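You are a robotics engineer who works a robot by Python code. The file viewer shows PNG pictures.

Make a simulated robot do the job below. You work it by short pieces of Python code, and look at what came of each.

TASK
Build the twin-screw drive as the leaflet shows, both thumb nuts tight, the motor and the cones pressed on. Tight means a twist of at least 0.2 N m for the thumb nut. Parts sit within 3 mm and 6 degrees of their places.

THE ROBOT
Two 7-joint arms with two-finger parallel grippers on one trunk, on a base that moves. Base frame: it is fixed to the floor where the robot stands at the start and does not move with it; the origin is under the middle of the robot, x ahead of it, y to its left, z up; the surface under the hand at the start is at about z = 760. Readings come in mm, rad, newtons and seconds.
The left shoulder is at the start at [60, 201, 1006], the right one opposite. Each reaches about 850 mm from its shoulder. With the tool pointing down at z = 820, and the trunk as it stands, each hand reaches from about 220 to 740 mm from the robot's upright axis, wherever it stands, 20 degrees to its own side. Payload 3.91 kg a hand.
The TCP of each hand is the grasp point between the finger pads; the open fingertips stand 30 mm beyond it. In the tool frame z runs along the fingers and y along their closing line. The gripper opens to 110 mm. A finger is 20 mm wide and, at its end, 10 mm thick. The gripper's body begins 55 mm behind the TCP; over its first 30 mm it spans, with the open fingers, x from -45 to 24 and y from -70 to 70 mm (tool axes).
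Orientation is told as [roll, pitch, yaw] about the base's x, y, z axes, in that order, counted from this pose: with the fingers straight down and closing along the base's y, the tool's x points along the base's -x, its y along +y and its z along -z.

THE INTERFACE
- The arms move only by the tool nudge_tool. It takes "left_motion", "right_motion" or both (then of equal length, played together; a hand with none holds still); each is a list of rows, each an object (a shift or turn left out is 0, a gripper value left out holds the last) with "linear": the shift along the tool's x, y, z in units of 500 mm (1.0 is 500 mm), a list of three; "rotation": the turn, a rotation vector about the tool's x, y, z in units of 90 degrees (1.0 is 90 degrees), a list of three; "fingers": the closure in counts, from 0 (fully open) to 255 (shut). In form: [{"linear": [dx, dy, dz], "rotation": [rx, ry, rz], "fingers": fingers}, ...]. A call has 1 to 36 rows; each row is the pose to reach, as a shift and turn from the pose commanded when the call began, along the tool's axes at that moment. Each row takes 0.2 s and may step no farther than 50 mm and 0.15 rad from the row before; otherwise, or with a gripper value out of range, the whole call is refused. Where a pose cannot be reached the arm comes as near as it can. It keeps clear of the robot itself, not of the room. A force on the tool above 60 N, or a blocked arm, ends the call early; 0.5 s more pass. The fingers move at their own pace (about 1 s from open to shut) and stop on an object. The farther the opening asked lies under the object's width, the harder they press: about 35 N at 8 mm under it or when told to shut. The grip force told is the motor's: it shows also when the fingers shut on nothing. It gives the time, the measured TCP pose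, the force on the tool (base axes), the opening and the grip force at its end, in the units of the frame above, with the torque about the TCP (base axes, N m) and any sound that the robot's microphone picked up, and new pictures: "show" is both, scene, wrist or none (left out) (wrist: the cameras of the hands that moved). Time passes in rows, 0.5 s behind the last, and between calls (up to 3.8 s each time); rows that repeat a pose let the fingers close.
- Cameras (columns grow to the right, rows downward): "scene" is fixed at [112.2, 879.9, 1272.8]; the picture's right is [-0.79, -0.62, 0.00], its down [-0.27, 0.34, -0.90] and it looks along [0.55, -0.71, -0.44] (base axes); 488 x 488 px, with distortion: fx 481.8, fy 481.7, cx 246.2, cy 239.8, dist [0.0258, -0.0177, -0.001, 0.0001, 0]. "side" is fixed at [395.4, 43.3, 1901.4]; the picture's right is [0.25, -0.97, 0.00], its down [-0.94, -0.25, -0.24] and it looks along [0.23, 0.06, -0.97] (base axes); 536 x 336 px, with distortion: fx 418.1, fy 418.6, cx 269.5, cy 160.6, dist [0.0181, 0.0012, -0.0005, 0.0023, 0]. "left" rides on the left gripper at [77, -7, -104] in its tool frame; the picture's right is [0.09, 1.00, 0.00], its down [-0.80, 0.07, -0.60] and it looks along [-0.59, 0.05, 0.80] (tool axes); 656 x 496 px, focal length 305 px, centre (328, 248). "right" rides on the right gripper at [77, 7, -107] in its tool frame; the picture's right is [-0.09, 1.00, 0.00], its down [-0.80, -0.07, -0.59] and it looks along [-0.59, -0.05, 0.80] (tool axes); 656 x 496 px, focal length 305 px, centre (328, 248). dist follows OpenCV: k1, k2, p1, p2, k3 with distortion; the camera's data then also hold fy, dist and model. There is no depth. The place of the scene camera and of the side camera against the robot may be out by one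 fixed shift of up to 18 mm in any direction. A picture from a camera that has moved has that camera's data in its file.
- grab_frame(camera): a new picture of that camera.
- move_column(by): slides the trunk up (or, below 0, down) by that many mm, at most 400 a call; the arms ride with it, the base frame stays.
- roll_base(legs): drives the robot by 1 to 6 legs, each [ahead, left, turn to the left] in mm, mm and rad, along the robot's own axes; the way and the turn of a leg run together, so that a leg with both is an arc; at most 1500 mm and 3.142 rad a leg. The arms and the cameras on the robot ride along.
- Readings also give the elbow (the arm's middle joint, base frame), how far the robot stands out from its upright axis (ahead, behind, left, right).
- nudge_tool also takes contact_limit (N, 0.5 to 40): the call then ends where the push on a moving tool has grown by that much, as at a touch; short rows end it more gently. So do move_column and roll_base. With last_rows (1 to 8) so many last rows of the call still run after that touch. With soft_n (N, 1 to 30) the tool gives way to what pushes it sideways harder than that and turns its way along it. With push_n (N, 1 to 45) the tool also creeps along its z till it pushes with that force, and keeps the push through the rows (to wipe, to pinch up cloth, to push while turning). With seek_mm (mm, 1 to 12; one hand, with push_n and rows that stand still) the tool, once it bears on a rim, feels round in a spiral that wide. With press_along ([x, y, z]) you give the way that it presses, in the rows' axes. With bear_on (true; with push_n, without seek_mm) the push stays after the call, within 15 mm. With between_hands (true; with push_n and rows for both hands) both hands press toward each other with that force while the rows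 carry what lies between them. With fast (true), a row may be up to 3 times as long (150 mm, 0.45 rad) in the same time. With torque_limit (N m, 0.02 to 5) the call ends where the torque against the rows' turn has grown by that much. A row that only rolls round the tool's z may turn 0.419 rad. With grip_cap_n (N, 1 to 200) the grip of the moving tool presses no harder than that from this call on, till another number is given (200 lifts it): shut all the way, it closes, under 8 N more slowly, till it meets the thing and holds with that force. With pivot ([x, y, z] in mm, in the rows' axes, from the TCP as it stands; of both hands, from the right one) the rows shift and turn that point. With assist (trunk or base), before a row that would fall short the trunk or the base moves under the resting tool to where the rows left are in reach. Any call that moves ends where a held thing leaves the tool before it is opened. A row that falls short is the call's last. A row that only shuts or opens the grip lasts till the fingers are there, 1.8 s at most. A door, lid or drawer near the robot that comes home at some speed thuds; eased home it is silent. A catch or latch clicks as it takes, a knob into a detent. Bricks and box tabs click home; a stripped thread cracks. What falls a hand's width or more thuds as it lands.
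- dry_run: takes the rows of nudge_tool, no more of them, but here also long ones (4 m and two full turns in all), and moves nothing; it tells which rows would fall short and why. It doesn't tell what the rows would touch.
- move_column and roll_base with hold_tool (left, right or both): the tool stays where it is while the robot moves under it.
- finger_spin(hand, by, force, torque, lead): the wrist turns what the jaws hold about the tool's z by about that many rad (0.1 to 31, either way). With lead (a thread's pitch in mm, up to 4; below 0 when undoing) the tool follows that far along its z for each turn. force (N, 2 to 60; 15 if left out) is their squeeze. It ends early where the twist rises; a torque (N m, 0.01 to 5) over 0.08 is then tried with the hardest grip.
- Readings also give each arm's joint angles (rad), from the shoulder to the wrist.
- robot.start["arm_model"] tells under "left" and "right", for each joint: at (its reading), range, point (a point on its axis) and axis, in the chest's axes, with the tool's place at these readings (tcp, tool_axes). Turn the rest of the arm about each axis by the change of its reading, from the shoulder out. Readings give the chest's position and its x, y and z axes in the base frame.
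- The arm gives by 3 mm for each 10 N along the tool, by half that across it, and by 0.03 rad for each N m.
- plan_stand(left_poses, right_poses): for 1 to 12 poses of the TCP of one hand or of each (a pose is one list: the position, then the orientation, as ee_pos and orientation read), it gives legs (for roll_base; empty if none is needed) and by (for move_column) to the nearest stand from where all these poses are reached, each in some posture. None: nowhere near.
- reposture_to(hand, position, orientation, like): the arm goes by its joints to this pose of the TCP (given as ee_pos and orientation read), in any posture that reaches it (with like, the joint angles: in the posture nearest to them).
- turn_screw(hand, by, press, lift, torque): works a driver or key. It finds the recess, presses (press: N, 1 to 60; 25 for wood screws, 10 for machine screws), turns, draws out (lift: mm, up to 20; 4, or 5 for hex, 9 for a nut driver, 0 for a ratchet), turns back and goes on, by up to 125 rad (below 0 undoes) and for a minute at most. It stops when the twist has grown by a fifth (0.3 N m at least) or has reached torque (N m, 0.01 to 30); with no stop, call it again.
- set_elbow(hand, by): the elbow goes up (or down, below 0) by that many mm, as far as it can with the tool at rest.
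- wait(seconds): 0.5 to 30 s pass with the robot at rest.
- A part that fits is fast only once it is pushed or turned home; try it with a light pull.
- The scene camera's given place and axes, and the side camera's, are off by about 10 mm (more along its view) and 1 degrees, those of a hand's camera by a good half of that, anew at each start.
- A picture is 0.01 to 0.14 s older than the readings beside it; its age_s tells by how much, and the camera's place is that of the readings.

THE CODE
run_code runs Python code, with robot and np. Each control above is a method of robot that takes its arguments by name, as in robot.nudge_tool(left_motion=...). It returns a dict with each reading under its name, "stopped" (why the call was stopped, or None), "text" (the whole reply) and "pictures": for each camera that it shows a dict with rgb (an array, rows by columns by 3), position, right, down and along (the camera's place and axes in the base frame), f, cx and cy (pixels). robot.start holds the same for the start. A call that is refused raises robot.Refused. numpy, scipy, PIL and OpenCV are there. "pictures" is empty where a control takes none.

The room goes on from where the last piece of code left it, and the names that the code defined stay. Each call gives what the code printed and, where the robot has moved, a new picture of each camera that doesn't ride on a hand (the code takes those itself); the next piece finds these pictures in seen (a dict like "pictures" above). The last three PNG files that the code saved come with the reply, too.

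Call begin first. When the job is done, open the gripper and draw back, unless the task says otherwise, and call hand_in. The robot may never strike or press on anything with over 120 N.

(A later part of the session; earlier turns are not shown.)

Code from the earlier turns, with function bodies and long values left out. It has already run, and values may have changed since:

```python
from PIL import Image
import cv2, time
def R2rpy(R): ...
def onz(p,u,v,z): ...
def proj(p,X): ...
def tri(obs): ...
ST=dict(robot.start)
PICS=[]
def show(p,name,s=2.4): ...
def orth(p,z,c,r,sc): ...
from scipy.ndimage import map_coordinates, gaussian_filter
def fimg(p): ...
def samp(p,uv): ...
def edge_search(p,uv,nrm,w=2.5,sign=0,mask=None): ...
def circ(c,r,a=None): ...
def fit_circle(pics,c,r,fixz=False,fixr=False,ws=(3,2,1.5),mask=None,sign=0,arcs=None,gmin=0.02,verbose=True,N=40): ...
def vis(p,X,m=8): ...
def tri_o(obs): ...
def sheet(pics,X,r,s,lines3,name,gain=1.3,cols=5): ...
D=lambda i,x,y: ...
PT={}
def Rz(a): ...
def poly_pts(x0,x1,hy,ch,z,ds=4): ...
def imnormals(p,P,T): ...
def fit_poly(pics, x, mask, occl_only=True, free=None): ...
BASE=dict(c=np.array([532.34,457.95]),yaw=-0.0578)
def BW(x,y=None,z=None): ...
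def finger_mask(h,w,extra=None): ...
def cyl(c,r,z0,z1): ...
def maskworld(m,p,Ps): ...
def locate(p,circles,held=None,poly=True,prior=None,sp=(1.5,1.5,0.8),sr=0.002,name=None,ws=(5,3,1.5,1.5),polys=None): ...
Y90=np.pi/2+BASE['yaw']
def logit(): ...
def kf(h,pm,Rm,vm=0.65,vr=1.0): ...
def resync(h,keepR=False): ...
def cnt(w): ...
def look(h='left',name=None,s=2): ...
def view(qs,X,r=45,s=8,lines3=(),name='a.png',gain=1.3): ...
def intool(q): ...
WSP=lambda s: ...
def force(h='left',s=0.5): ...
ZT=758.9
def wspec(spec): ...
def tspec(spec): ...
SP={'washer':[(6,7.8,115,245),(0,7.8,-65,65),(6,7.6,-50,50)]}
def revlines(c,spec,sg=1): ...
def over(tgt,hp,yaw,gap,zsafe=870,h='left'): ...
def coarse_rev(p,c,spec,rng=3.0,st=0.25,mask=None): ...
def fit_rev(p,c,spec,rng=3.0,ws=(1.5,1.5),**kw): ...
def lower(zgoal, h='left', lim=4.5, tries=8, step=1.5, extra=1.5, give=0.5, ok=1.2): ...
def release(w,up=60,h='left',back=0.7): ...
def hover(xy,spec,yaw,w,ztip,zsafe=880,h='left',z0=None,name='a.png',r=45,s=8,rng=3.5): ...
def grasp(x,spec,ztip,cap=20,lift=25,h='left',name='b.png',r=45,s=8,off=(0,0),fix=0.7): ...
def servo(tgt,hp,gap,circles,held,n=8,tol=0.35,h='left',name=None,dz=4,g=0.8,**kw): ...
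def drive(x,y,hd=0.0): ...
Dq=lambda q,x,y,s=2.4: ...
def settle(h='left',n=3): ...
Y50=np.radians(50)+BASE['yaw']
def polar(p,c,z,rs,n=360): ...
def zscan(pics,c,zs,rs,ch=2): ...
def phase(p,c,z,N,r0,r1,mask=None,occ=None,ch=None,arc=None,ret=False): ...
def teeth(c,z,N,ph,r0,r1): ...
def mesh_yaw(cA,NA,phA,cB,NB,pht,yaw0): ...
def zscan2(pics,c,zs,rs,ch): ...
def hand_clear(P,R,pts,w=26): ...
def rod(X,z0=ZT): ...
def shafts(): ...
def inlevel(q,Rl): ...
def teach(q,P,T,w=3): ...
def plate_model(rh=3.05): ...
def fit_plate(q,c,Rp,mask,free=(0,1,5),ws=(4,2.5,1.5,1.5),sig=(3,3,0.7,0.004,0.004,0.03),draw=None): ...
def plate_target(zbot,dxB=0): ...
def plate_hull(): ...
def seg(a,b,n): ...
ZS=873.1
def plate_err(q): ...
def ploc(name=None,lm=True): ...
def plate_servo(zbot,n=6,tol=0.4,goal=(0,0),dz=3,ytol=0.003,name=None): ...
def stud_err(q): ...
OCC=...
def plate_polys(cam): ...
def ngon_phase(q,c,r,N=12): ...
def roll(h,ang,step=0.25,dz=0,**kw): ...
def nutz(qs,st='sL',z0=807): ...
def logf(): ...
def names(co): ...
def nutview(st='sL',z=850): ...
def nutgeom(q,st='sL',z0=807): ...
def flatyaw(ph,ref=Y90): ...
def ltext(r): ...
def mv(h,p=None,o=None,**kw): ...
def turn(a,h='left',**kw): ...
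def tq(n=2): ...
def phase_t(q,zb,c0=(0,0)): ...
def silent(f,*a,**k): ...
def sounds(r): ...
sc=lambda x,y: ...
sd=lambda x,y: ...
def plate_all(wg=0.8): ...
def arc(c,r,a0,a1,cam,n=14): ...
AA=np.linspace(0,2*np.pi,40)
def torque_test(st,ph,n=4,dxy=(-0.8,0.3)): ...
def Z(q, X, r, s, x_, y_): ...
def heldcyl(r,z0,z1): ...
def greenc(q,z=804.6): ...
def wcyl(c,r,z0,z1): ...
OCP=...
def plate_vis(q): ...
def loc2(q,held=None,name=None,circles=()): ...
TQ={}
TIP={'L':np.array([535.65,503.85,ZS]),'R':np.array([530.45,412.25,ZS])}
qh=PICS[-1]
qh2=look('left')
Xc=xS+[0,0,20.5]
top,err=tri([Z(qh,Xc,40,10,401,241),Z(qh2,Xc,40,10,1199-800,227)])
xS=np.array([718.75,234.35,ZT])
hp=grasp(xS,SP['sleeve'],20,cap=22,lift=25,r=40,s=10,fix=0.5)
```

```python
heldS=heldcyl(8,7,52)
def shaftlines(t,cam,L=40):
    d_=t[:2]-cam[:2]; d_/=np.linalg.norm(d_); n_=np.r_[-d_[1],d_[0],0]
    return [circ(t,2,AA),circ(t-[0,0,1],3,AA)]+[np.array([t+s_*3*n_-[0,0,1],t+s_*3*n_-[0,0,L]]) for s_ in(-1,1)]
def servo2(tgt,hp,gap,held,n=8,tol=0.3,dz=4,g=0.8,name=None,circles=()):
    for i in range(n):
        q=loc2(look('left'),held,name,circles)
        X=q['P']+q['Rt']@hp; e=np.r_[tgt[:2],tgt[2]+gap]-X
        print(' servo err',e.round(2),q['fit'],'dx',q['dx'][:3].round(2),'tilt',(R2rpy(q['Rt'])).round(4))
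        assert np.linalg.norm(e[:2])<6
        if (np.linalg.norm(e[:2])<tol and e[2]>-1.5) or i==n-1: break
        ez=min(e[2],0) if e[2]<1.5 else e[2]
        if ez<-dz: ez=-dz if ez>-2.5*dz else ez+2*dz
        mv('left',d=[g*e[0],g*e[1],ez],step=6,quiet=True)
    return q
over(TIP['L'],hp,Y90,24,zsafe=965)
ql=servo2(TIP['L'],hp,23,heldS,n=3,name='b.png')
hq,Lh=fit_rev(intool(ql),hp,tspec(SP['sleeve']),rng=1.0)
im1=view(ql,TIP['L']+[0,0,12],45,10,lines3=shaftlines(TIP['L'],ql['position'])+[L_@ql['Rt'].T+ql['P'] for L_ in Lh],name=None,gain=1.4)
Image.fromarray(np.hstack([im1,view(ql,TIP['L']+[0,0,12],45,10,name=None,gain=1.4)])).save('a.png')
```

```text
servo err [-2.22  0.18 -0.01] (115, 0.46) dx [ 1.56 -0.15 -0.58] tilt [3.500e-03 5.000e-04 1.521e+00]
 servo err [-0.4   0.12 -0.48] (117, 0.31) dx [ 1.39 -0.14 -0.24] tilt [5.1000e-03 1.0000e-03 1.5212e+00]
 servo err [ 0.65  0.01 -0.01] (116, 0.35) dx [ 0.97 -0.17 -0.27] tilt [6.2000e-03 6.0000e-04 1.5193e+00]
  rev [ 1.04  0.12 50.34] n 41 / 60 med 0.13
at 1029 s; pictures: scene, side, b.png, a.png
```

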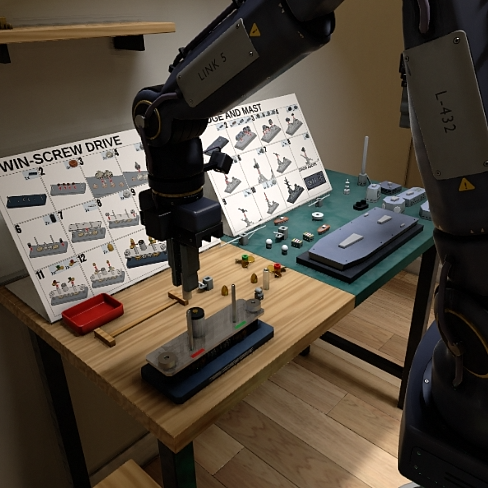

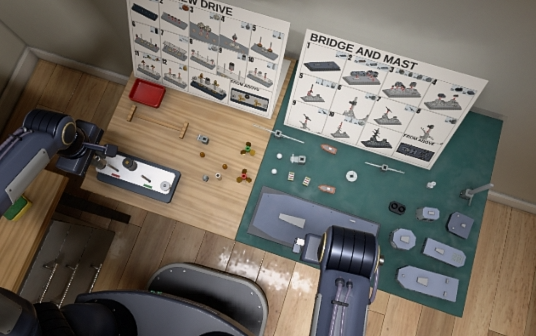

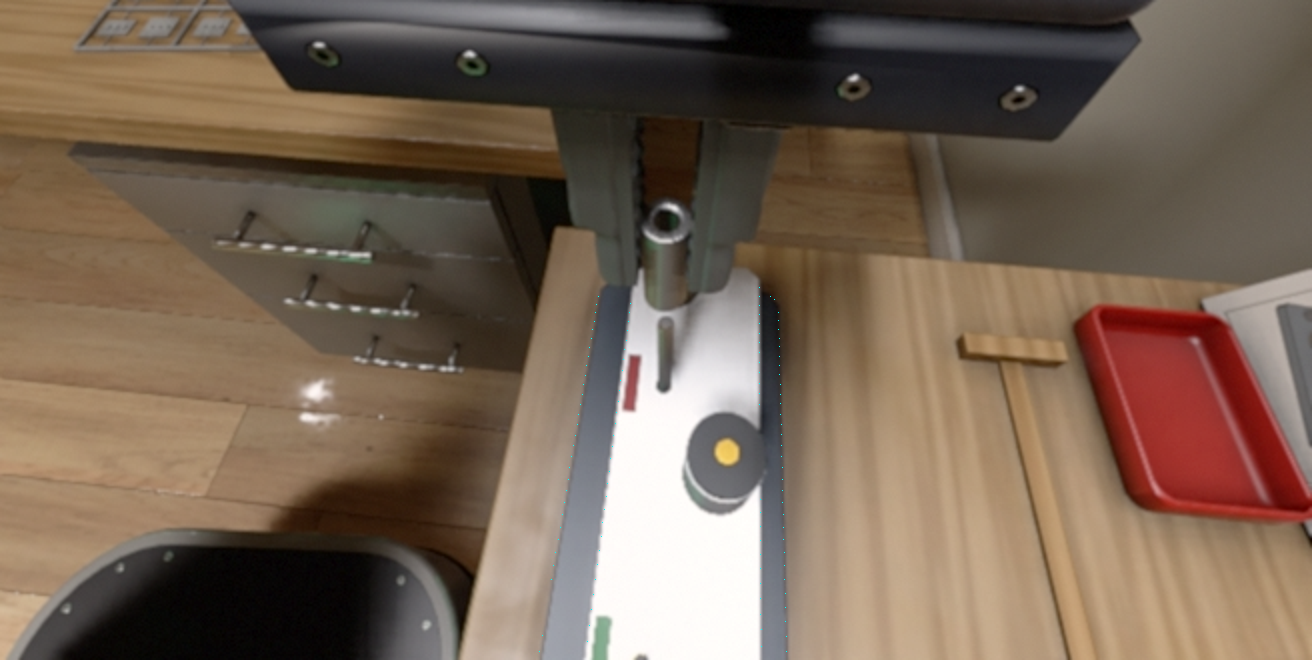

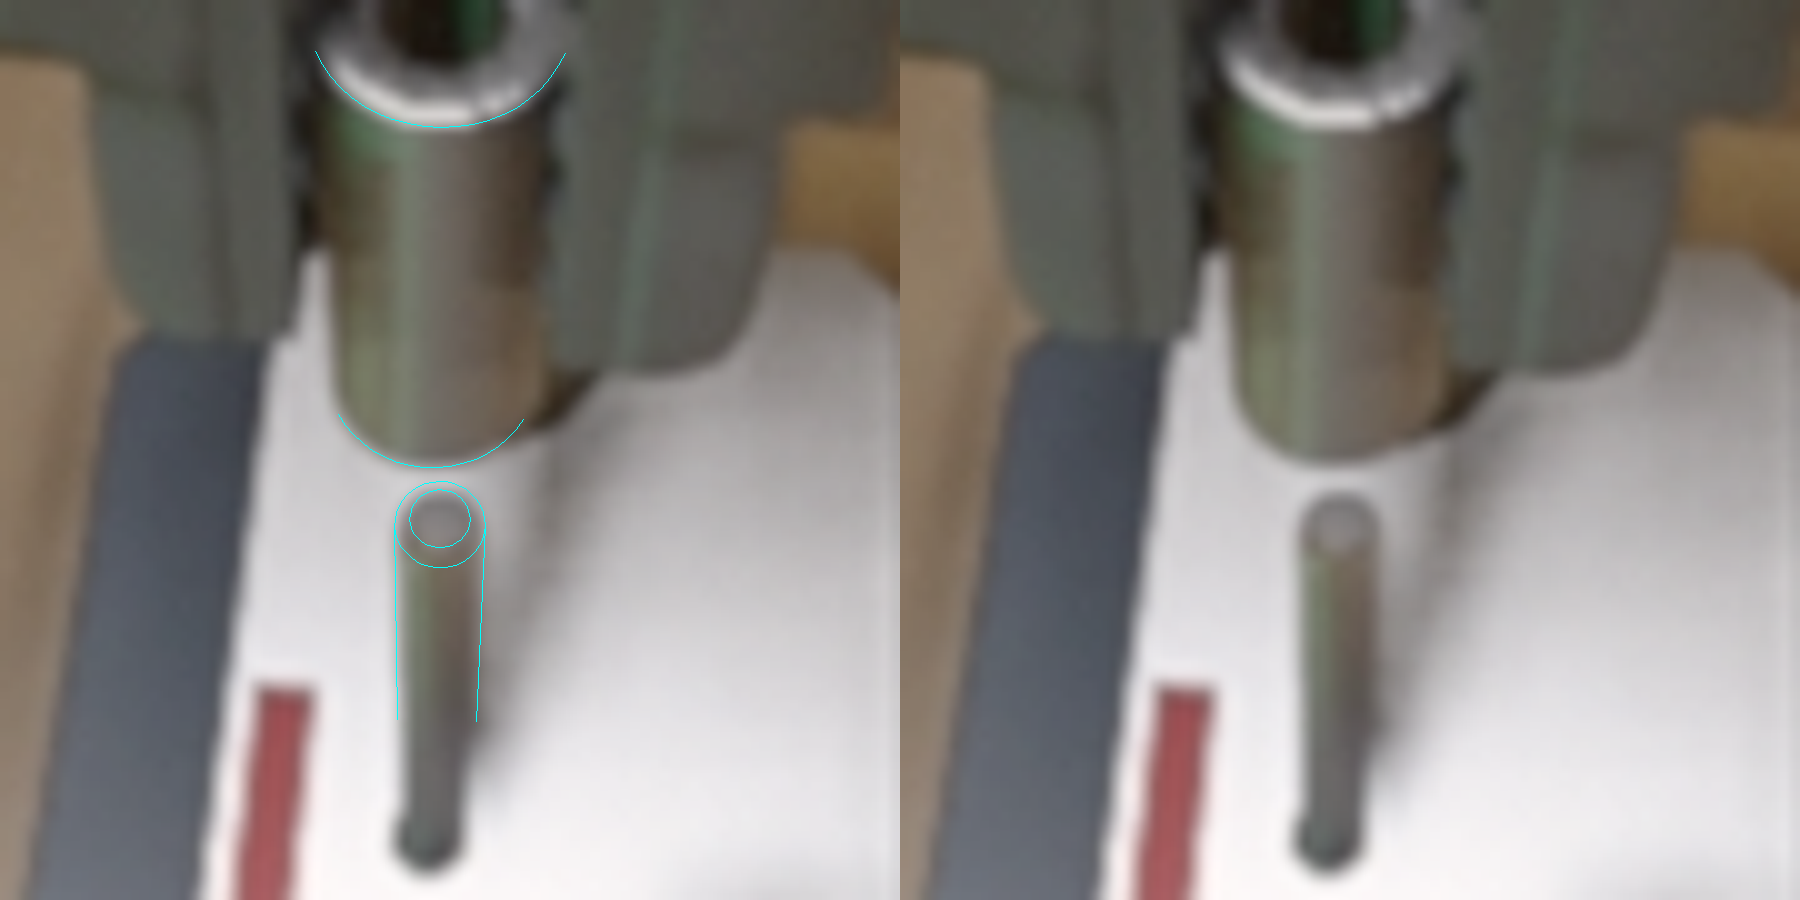

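```python
def mark_edges(q,yb,col,z=804.6):
    im=q['rgb'].astype(float); Rb=Rz(BASE['yaw'])
    ys=np.arange(yb-25,yb+25,0.1); Pm=np.array([BW(-13,y_,z) for y_ in ys]); uv=proj(q,Pm)
    from scipy.ndimage import map_coordinates
    v=map_coordinates(im[...,2],[uv[:,1],uv[:,0]],order=1); lo=np.median(v[200:300])
    out=[]
    for sl in (slice(0,250),slice(250,500)):
        g=np.abs(np.gradient(gaussian_filter(v,4)))[sl]; out.append(ys[sl][np.argmax(g)])
    return np.round(out,2)
print(mark_edges(ql,46,0),mark_edges(TQ['L'][0],46,0),mark_edges(TQ['L'][1],46,0),mark_edges(TQ['R'][0],-46,1),mark_edges(TQ['R'][1],-46,1),mark_edges(TQ['L'][0],-46,1))
```

```text
[34.  57.3] [34.4 57.5] [34.3 57.3] [-57.3 -34.1] [-57.2 -34. ] [-46.2 -46. ]
at 1029 s; pictures: none, as the robot has not moved
```

```python
MK=[]
for y_ in (34.4,57.5,-57.3,-34.1):
    for x_ in np.linspace(-14.2,-11.8,5): MK.append(BW(x_,y_,804.6))
MK=np.array(MK); MKT=np.tile(Rz(BASE['yaw'])[:,0],(len(MK),1))
def visible(q,Pp):
    uv=proj(q,Pp); ok=np.ones(len(Pp),bool)
    for o_ in OCP:
        hl=cv2.convexHull(proj(q,o_).astype(np.float32))
        ok&=np.array([cv2.pointPolygonTest(hl,(float(u[0]),float(u[1])),True)<-2 for u in uv])
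    return ok
def loc2(q,held=None,name=None,circles=()):
    ok=visible(q,MK)
    return locate(q,list(circles),held,prior=(q['P'],q['Rt']),sr=0.004,polys=plate_vis(q)+([(MK[ok],MKT[ok],1.5)] if ok.any() else []),ws=(3,2,1.5,1.5),name=name)
hp=np.array([1.1,0.13,50.34])
ql=servo2(TIP['L'],hp,3,heldS,n=9,name='b.png')
ok=lower(804.9+hp[2],lim=3.5,step=1.5); print(ok)
q=look('left'); show(q,'a.png')
```

```text
servo err [  0.63  -0.09 -20.52] (129, 0.29) dx [ 1.05 -0.1   0.22] tilt [6.5000e-03 8.0000e-04 1.5196e+00]
 servo err [-0.22  0.49 -8.42] (130, 0.31) dx [ 1.43 -0.51  0.41] tilt [7.4000e-03 1.2000e-03 1.5199e+00]
 servo err [ 0.86  0.5  -4.24] (125, 0.35) dx [ 0.71 -0.64  0.24] tilt [8.7000e-03 6.0000e-04 1.5205e+00]
 servo err [ 0.09 -0.28 -0.34] (124, 0.3) dx [ 1.   -0.22  0.25] tilt [8.6000e-03 8.0000e-04 1.5215e+00]
 lower: z 875.1 to go 19.9 F [-0.6 -0.3  0.1]  w 11.9
 lower: z 855.3 to go 0.1 F [ 0.2 -1.2  3.1] stop w 11.9
True
at 1044 s; pictures: scene, side, b.png, a.png
```

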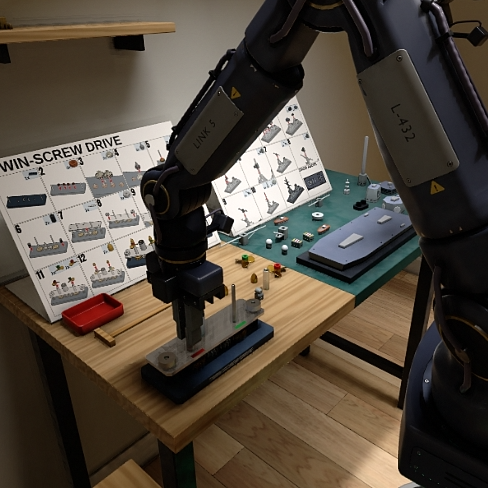

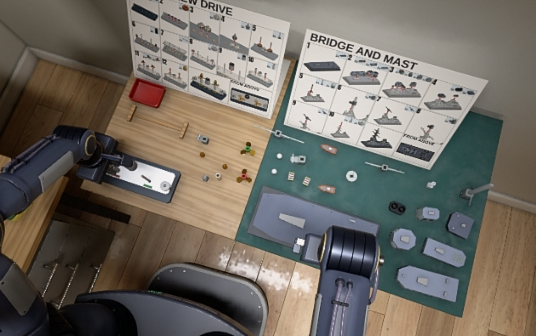

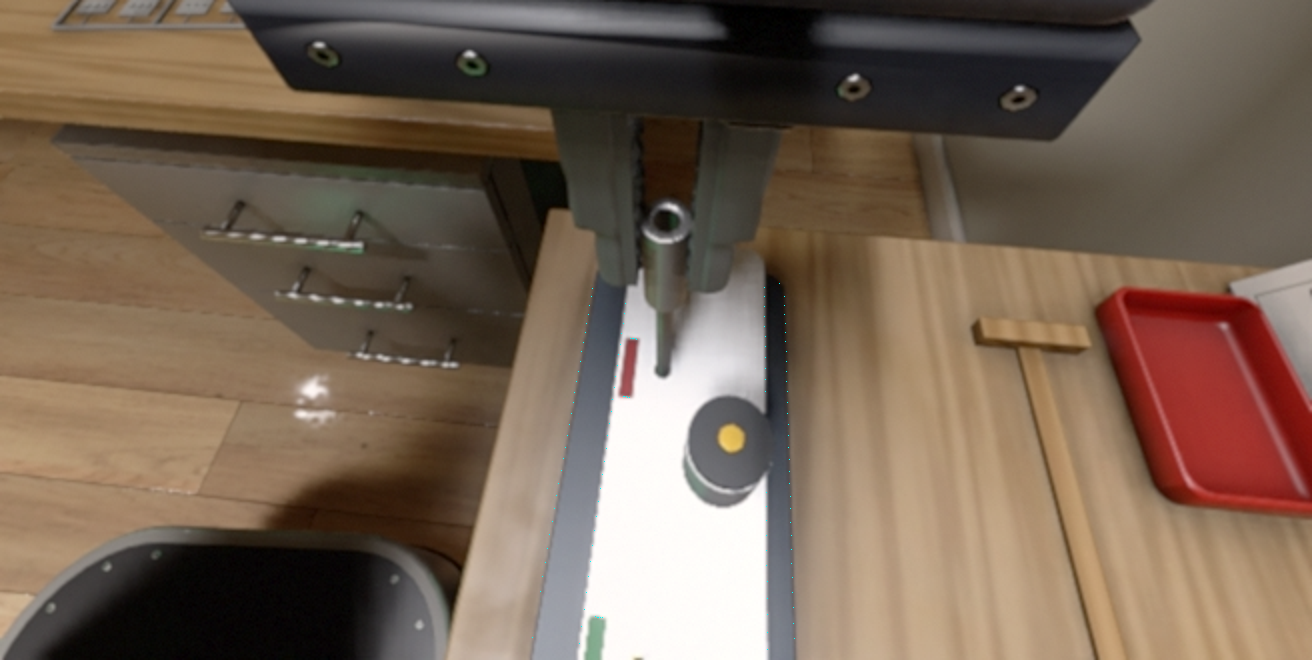

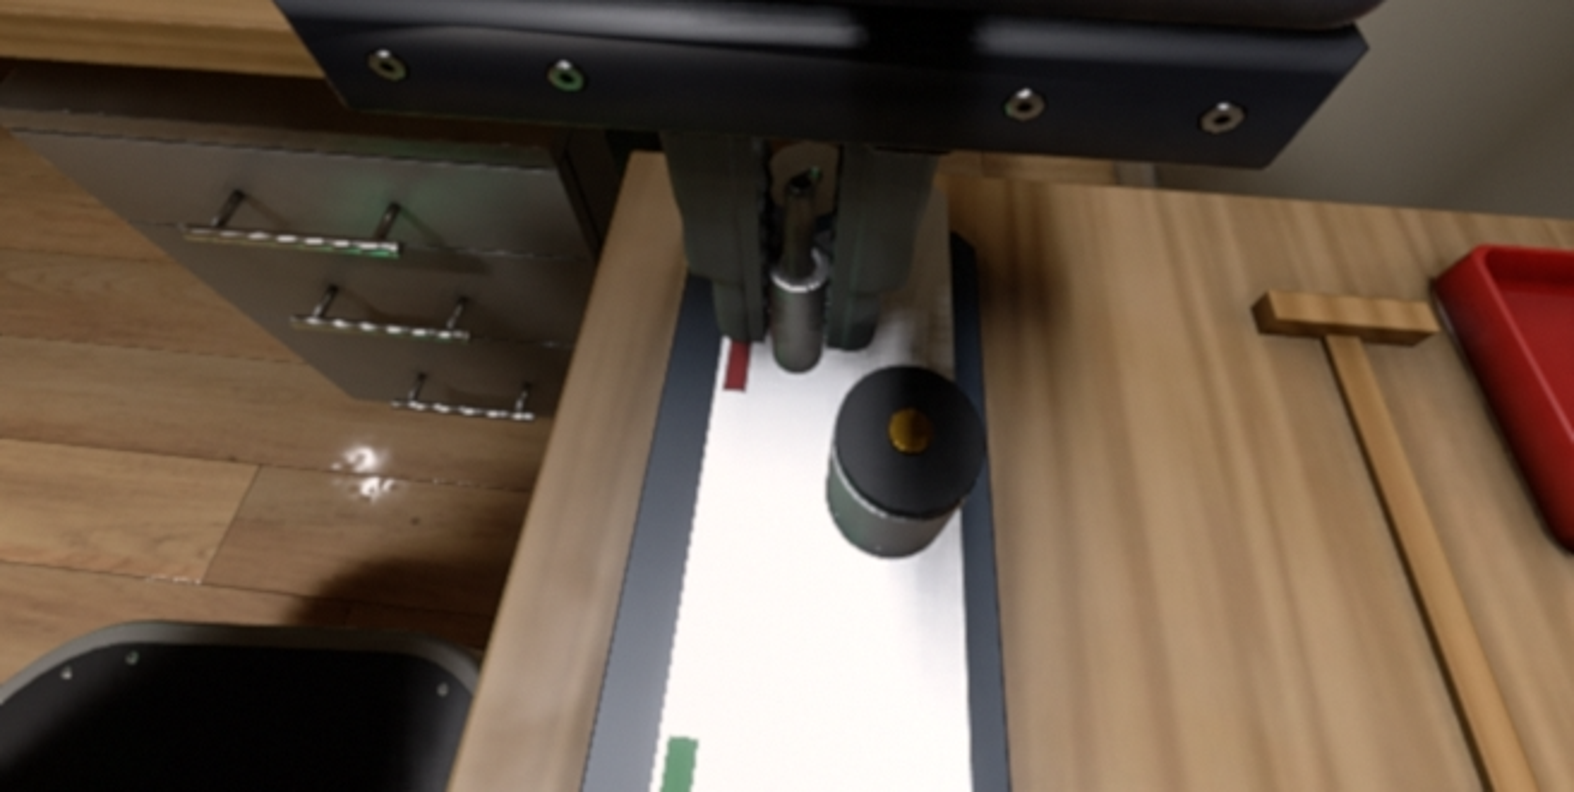

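```python
release(21,up=95)
OCP.append(wcyl(BW(0,46,0),8,803,848)); OCC.append(OCP[-1])
xS=hover([592.3,243.5],SP['sleeve'],Y50,24,48,zsafe=950,r=40,s=10)
qh=PICS[-1]; show(qh,'b.png')
```

```text
left pos [534.7, 505.5, 855.7] ori [-0.004, 0.0, 1.51] F [0.4, -0.6, -0.5] T [0.0, 0.02, 0.01] w 21.0 ff 0.1 stop None
left pos [591.6, 243.2, 836.8] ori [-0.003, -0.003, 0.813] F [0.4, 0.4, -0.7] T [0.03, -0.01, 0.0] w 24.0 ff 0.1 stop None
  rev [590.97 242.01 758.9 ] n 47 / 60 med 0.25
at 1052 s; pictures: scene, side, a.png, b.png
```

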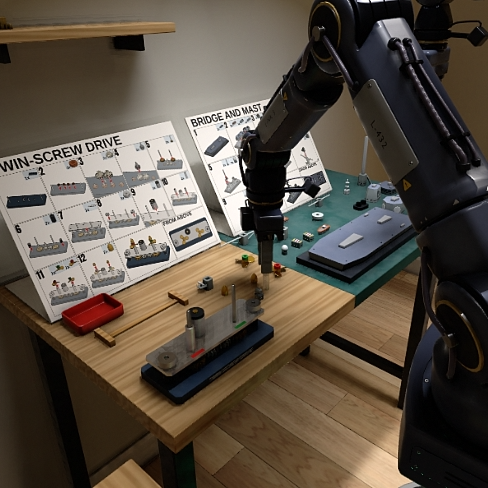

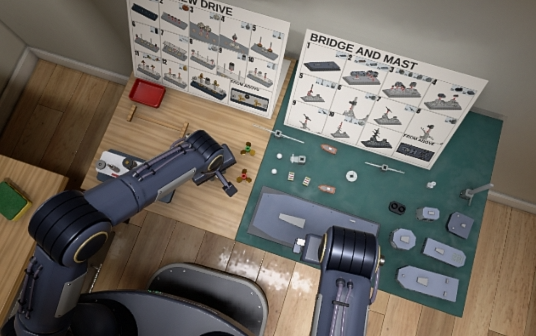

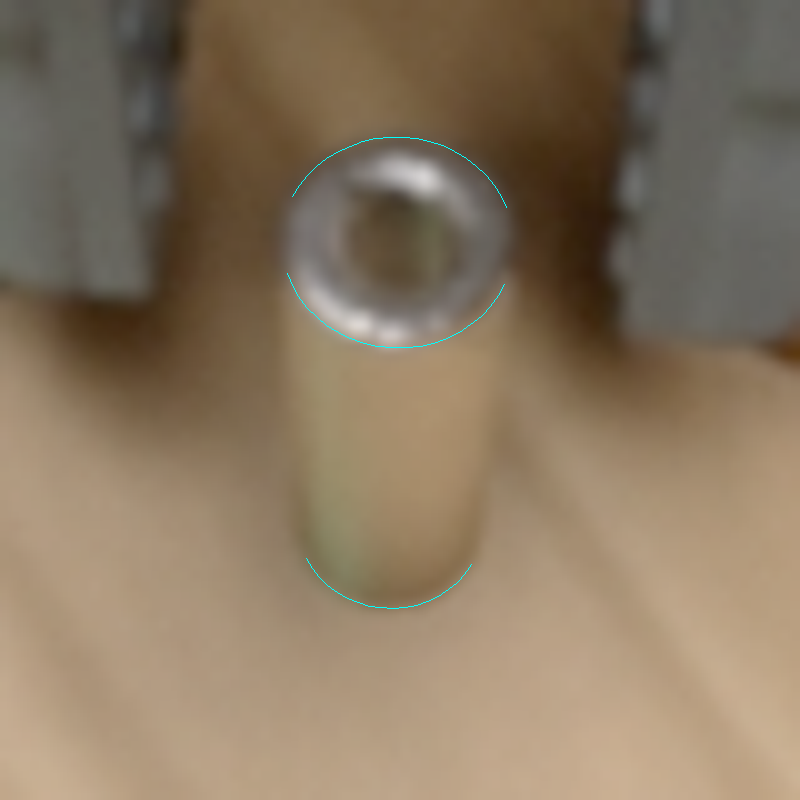

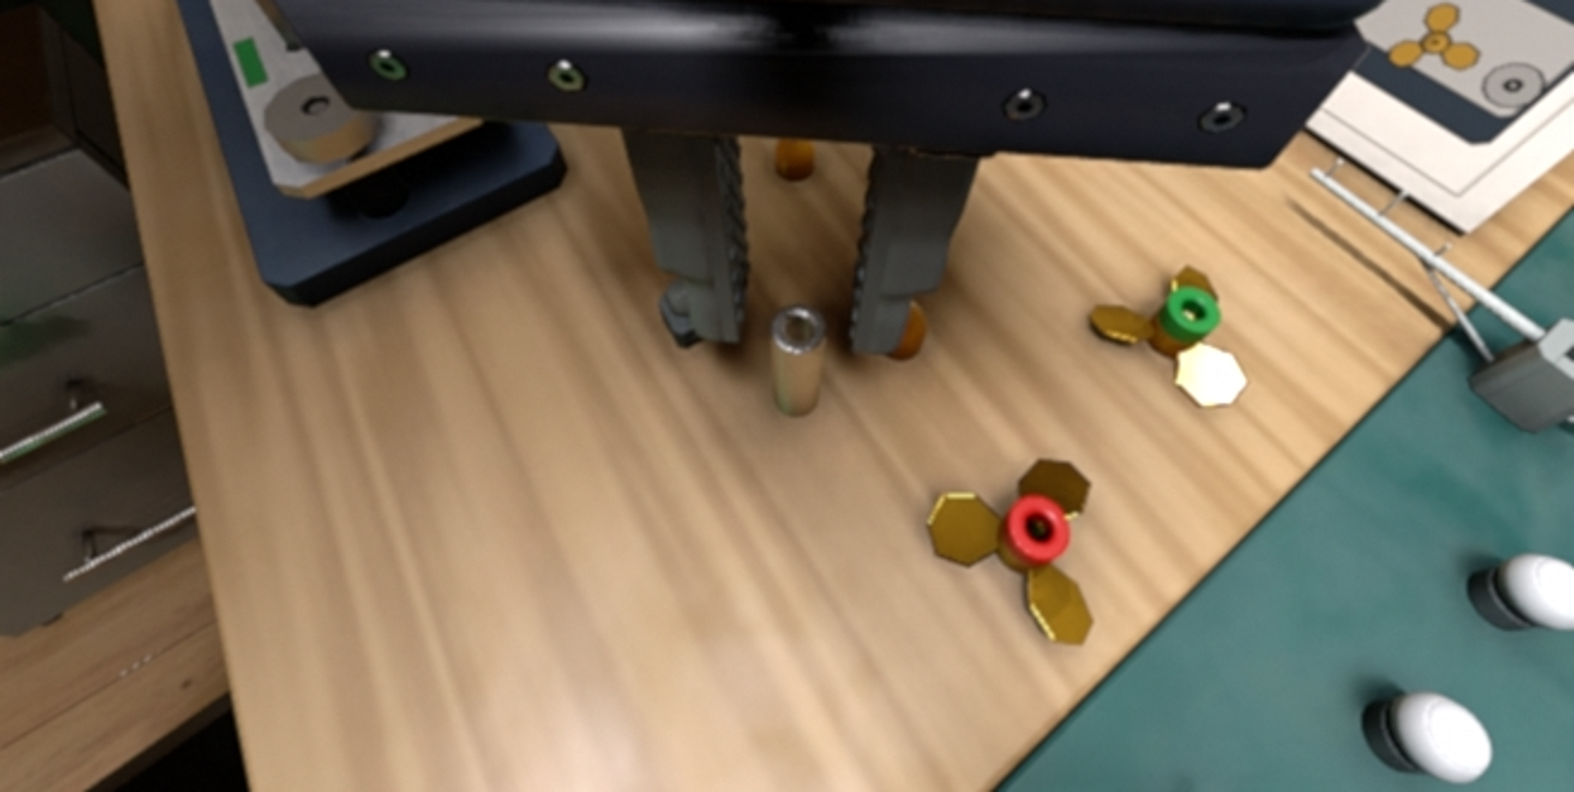

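```python
mv('left',None,[0,0,Y90],w=21,quiet=True,hold=2)
hp=grasp(xS,SP['sleeve'],21,cap=22,lift=25,r=40,s=10,fix=0.5); print(hp,ST['left_width'])
```

```text
left pos [589.9, 241.1, 811.4] ori [0.0, 0.0, 1.509] F [-0.1, -0.3, -0.6] T [-0.01, -0.04, -0.02] w 21.0 ff 0.0 stop None
  rev [-1.66  0.45 52.16] n 52 / 60 med 0.29
  rev [-0.7   0.83 52.03] n 55 / 60 med 0.39
left pos [590.9, 242.2, 810.7] ori [-0.002, 0.003, 1.509] F [0.0, 1.5, 0.0] T [-0.04, -0.01, 0.02] w 11.6 ff 21.2 stop None
  rev [ 6.100e-01 -3.000e-02  5.197e+01] n 54 / 60 med 0.43
left pos [589.4, 243.5, 835.1] ori [-0.004, 0.001, 1.51] F [-1.0, 0.7, -0.5] T [-0.02, -0.02, -0.02] w 11.6 ff 20.9 stop None
  rev [6.900e-01 5.000e-02 5.197e+01] n 57 / 60 med 0.38
[6.47989372e-01 9.72515048e-03 5.19727338e+01] 11.6
at 1059 s; pictures: scene, side, b.png
```

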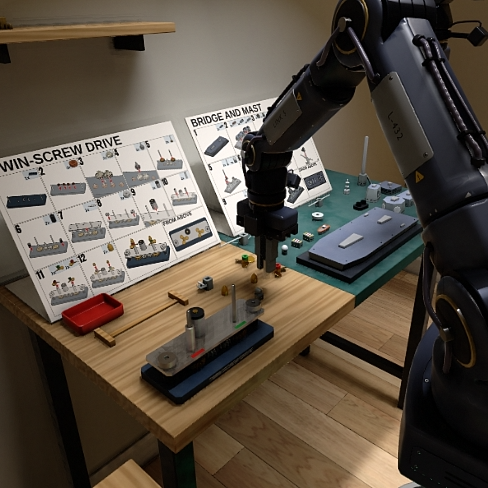

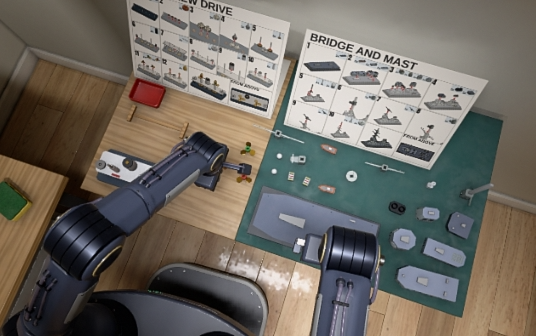

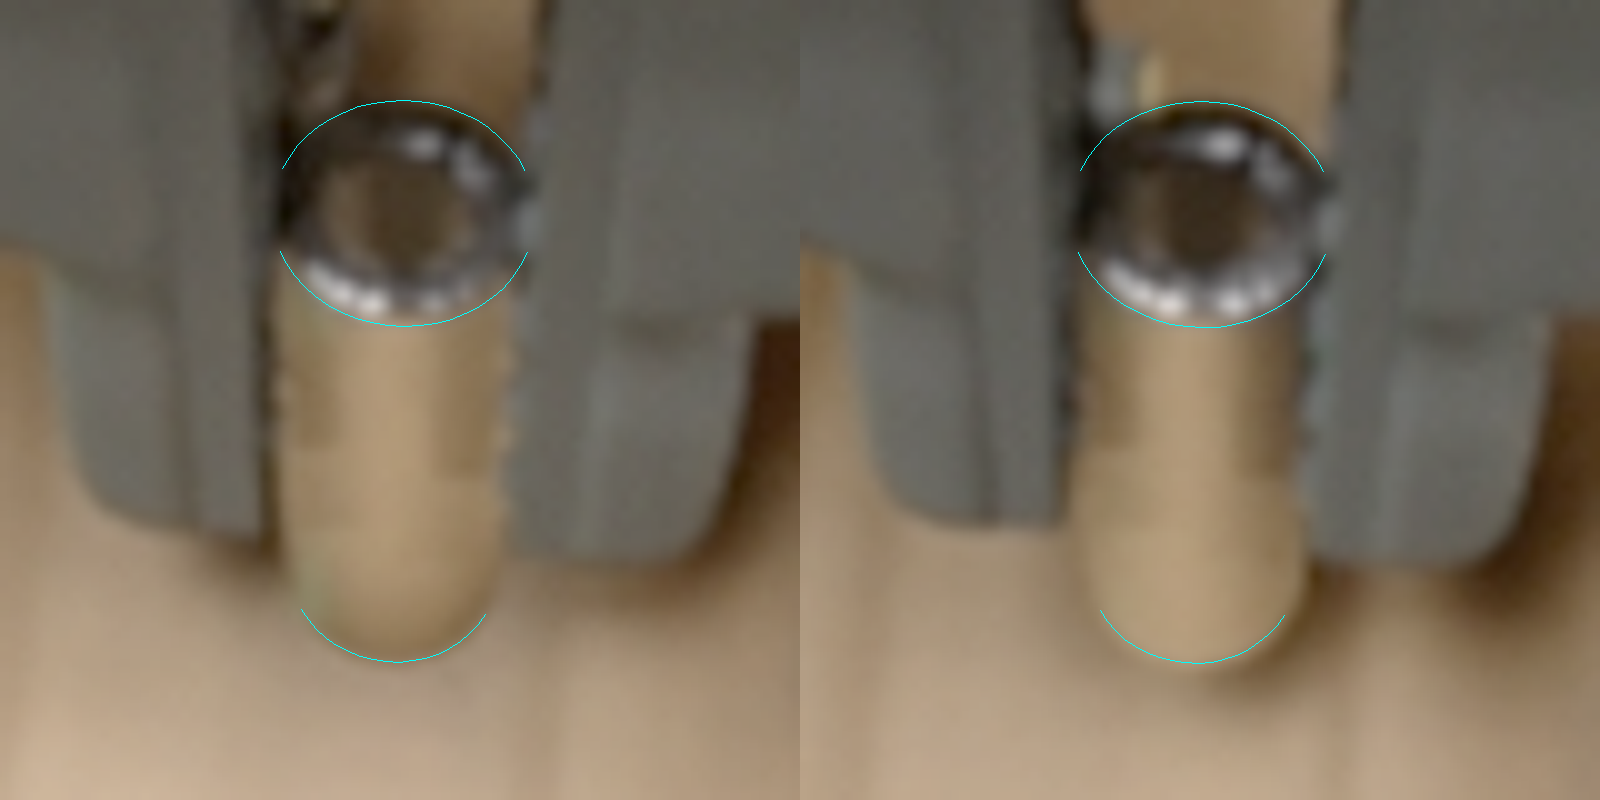

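```python
heldS=heldcyl(8,8,54)
over(TIP['R'],hp,Y90,24,zsafe=965)
ql=servo2(TIP['R'],hp,23,heldS,n=3,name='b.png')
hq,Lh=fit_rev(intool(ql),hp,tspec(SP['sleeve']),rng=1.0)
hb,_=fit_rev(intool(ql),hp,tspec(SP['sleeve'][2:]),rng=0)
im1=view(ql,TIP['R']+[0,0,12],45,10,lines3=shaftlines(TIP['R'],ql['position'])+[L_@ql['Rt'].T+ql['P'] for L_ in Lh],name=None,gain=1.4)
Image.fromarray(np.hstack([im1,view(ql,TIP['R']+[0,0,12],45,10,name=None,gain=1.4)])).save('a.png')
```

```text
servo err [-1.47 -0.29 -1.  ] (121, 0.3) dx [1.78 0.22 0.05] tilt [ 1.9000e-03 -1.0000e-04  1.5143e+00]
 servo err [-0.8  -0.02  0.13] (122, 0.28) dx [ 2.17  0.11 -0.06] tilt [1.3000e-03 1.0000e-04 1.5152e+00]
 servo err [ 0.35 -0.44 -0.04] (123, 0.27) dx [1.81 0.51 0.14] tilt [2.0000e-03 1.0000e-04 1.5132e+00]
  rev [5.200e-01 2.000e-02 5.197e+01] n 51 / 60 med 0.29
  rev [7.000e-01 3.000e-02 5.197e+01] n 18 / 18 med 0.06
at 1064 s; pictures: scene, side, b.png, a.png
```

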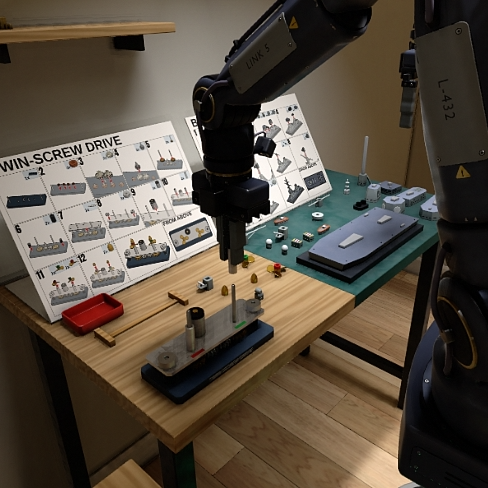

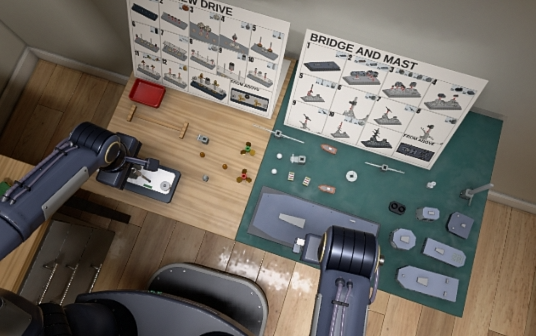

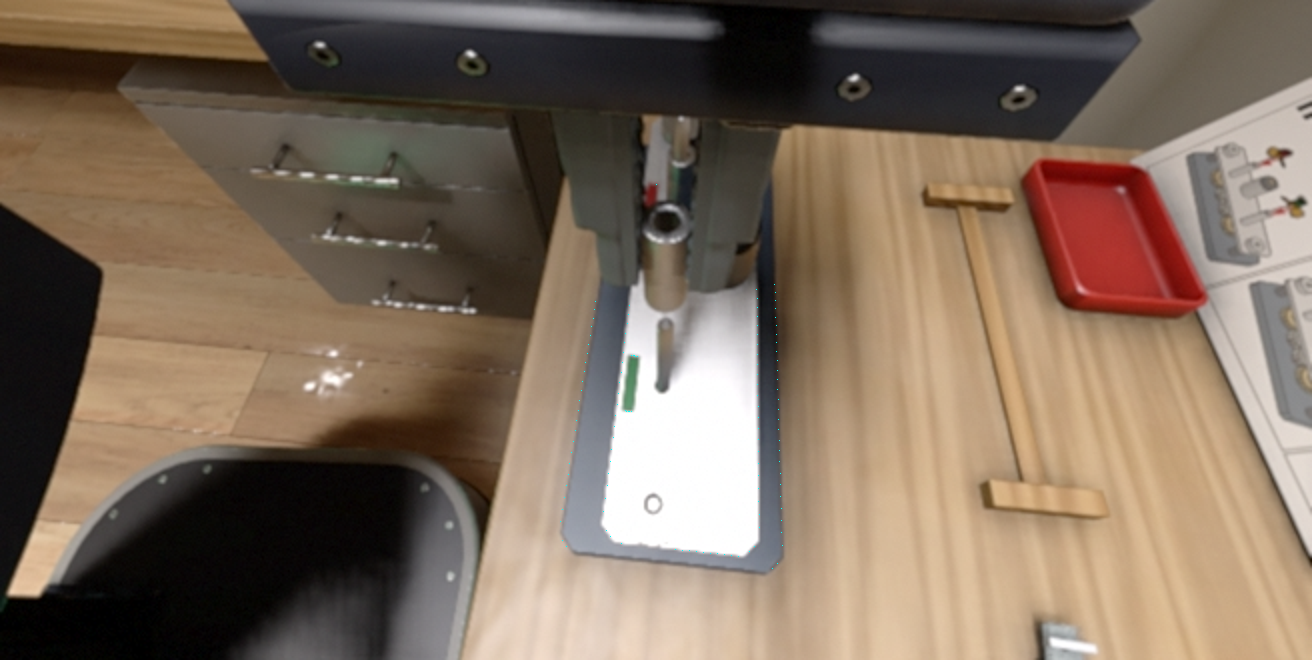

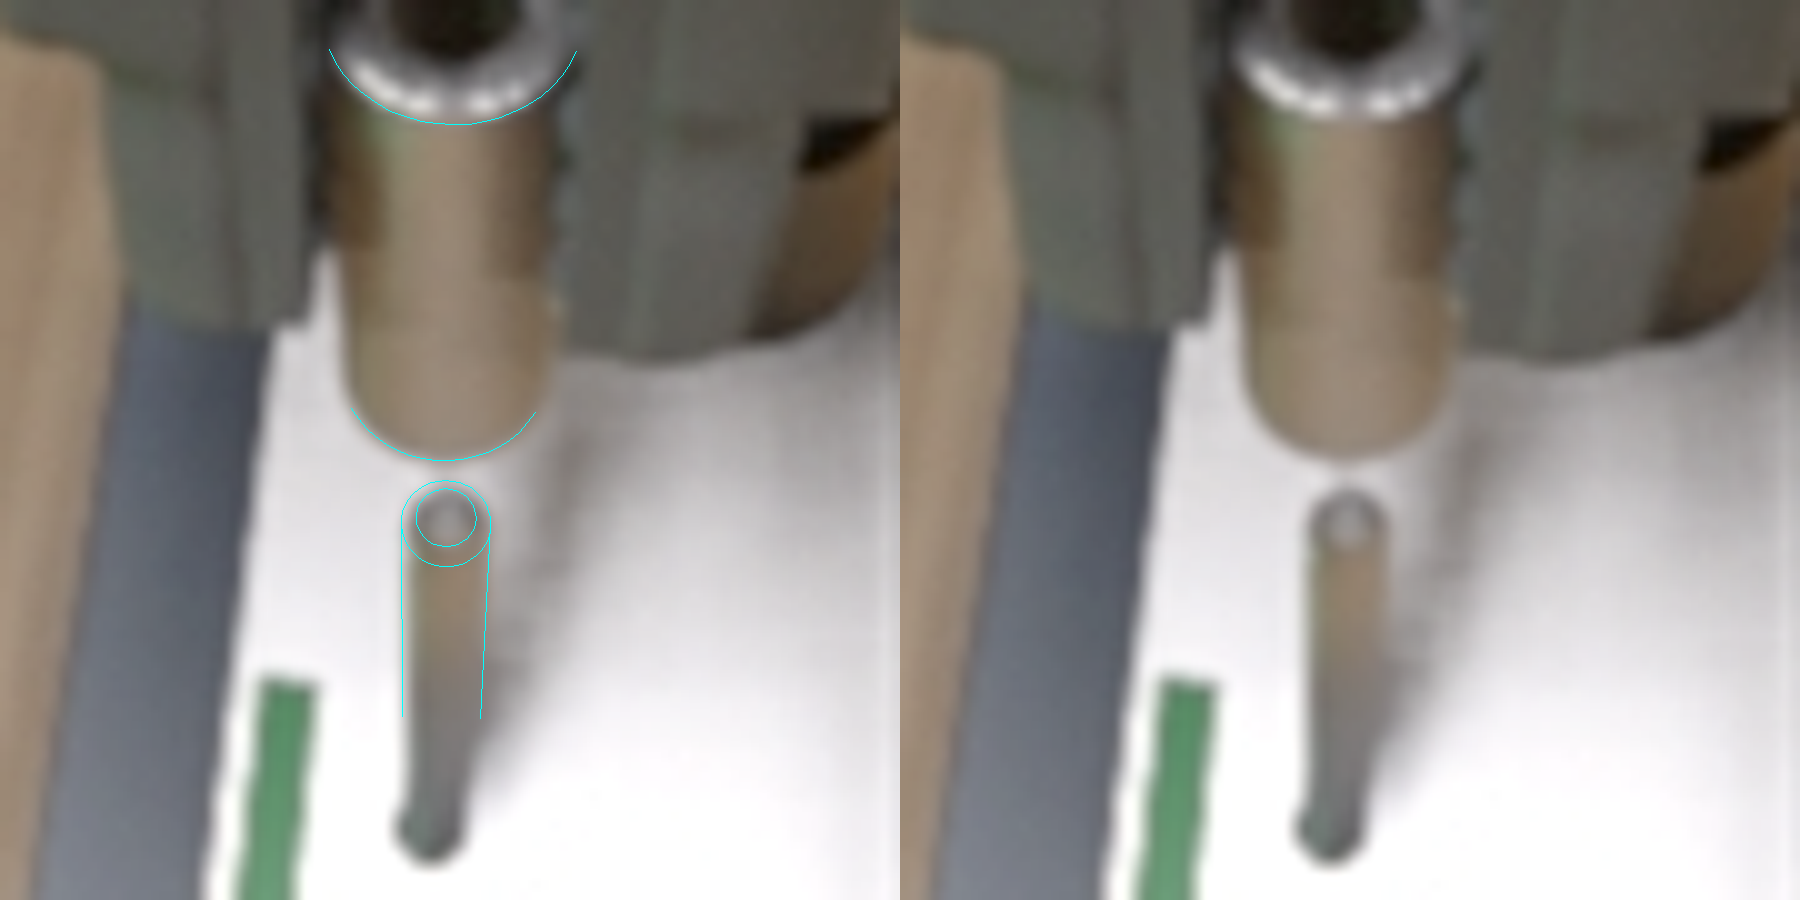

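```python
TIP['R']=np.array([530.6,412.1,ZS]); hp=np.array([0.62,0.02,51.97])
ql=servo2(TIP['R'],hp,3,heldS,n=9)
ok=lower(804.9+hp[2],lim=3.5,step=1.5); print(ok)
q=look('left'); show(q,'a.png')
```

```text
servo err [  0.52  -0.66 -20.1 ] (122, 0.3) dx [1.82 0.51 0.2 ] tilt [1.8000e-03 5.0000e-04 1.5127e+00]
 servo err [-0.34 -0.02 -8.11] (119, 0.32) dx [2.05 0.36 0.18] tilt [1.8000e-03 7.0000e-04 1.5129e+00]
 servo err [-0.01  0.18 -4.16] (118, 0.32) dx [ 1.92  0.2  -0.03] tilt [1.7000e-03 1.0000e-03 1.5137e+00]
 servo err [0.48 0.05 0.1 ] (117, 0.32) dx [ 1.6   0.3  -0.24] tilt [0.002  0.0023 1.5131]
 servo err [ 0.03 -0.41 -0.47] (117, 0.32) dx [1.73 0.49 0.05] tilt [2.2000e-03 1.4000e-03 1.5131e+00]
 servo err [-0.14  0.38 -0.  ] (116, 0.34) dx [1.78 0.08 0.05] tilt [1.8000e-03 1.5000e-03 1.5128e+00]
 servo err [-0.17  0.46 -0.02] (116, 0.32) dx [ 1.85 -0.2   0.07] tilt [0.0017 0.0017 1.5127]
 servo err [ 0.19 -0.83  0.43] (117, 0.3) dx [ 1.55  0.74 -0.22] tilt [0.0023 0.0018 1.5133]
 servo err [ 0.15 -0.72  0.45] (117, 0.32) dx [ 1.38  1.17 -0.13] tilt [2.5000e-03 1.4000e-03 1.5132e+00]
 lower: z 877.5 to go 20.6 F [-0.7 -0.6 -1. ]  w 11.6
 lower: z 855.8 to go -1.1 F [-0.2  0.3  0.5]  w 11.6
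True
at 1080 s; pictures: scene, side, a.png
```

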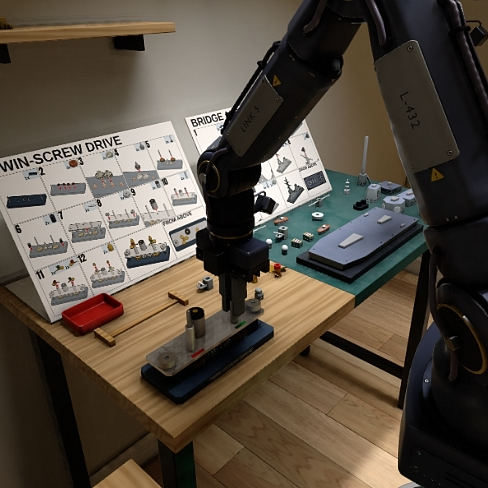

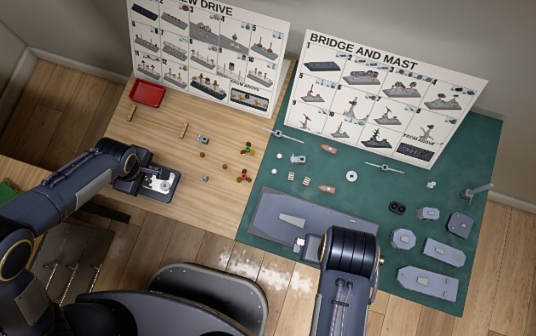

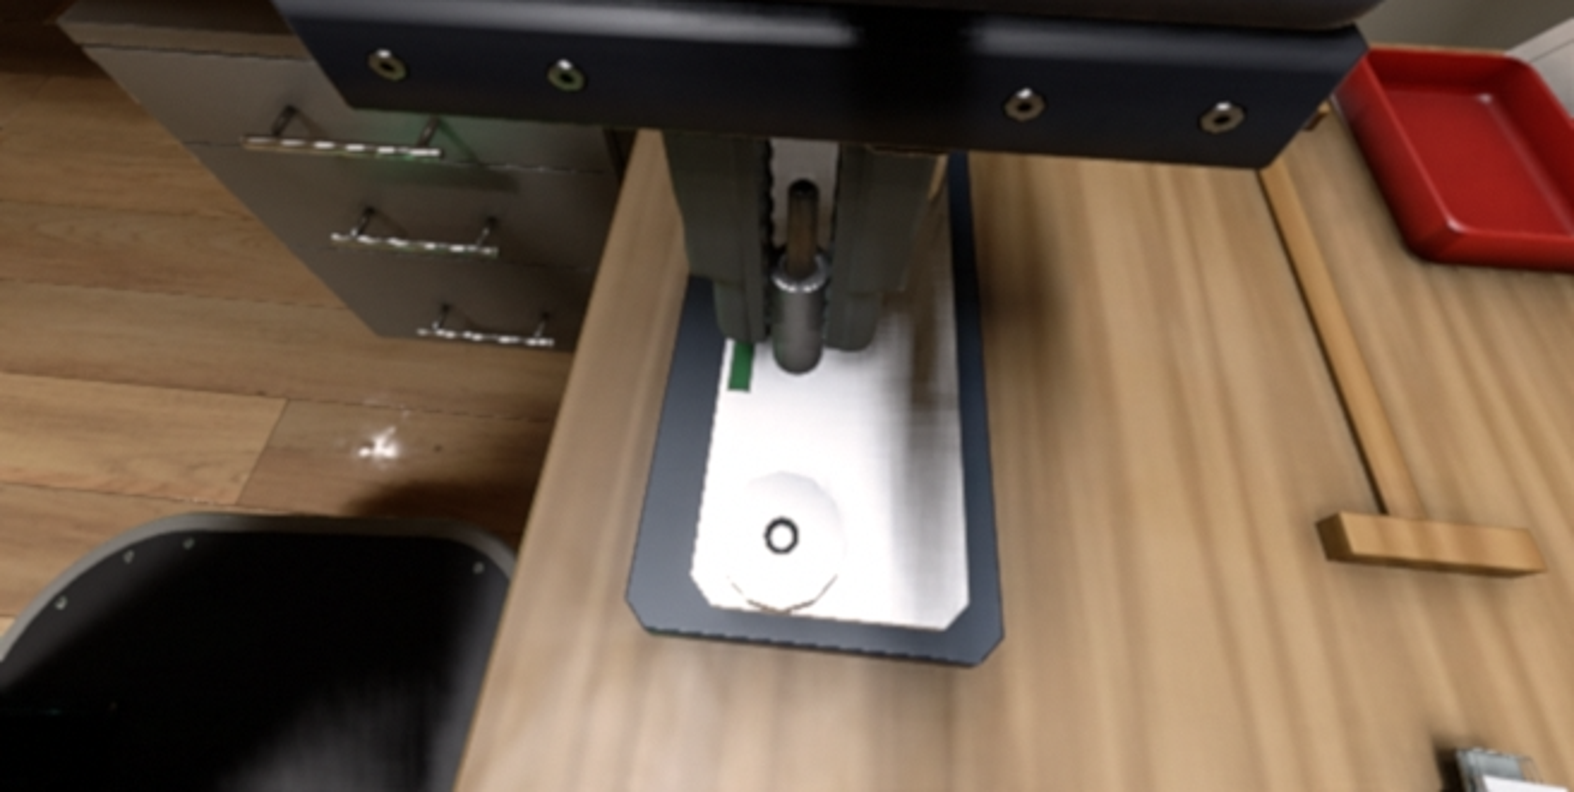

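```python
r=mv('left',d=[0,0,-2.5],step=0.6,contact_limit=3,hold=0); tq(1)
release(21,up=95)
OCP.append(wcyl(BW(0,-46,0),8,803,848)); OCC.append(OCP[-1])
SP['prop']=[(16.6,6.9,0,350)]
xR=hover(PT['red'][:2],SP['prop'],Y90,30,32,zsafe=950,r=60,s=7)
qh=PICS[-1]; show(qh,'b.png')
```

```text
left pos [528.7, 412.6, 856.9] ori [-0.002, 0.001, 1.51] F [0.1, -0.4, -0.9] T [-0.02, 0.02, 0.0] w 11.6 ff 20.9 stop stopped in row 3 (left hand): the force on the tool changed by as much as was asked; the commanded pose now lies on the row's line, as far along as the tool got
 pos [529.7, 413.1, 855.8] yaw 1.51 F [0.2 1.  0.3] T [ 0.05  0.05 -0.01] w 11.6 ff 21.1
left pos [527.4, 411.9, 856.9] ori [-0.002, 0.001, 1.51] F [-0.1, 0.4, 0.0] T [0.02, -0.01, -0.02] w 20.4 ff 0.2 stop None
left pos [611.6, 178.0, 820.0] ori [0.002, -0.001, 1.517] F [0.8, -0.3, 1.0] T [0.0, 0.03, 0.04] w 30.9 ff 0.1 stop None
  rev [610.74 178.65 758.9 ] n 54 / 54 med 0.28
at 1090 s; pictures: scene, side, a.png, b.png
```

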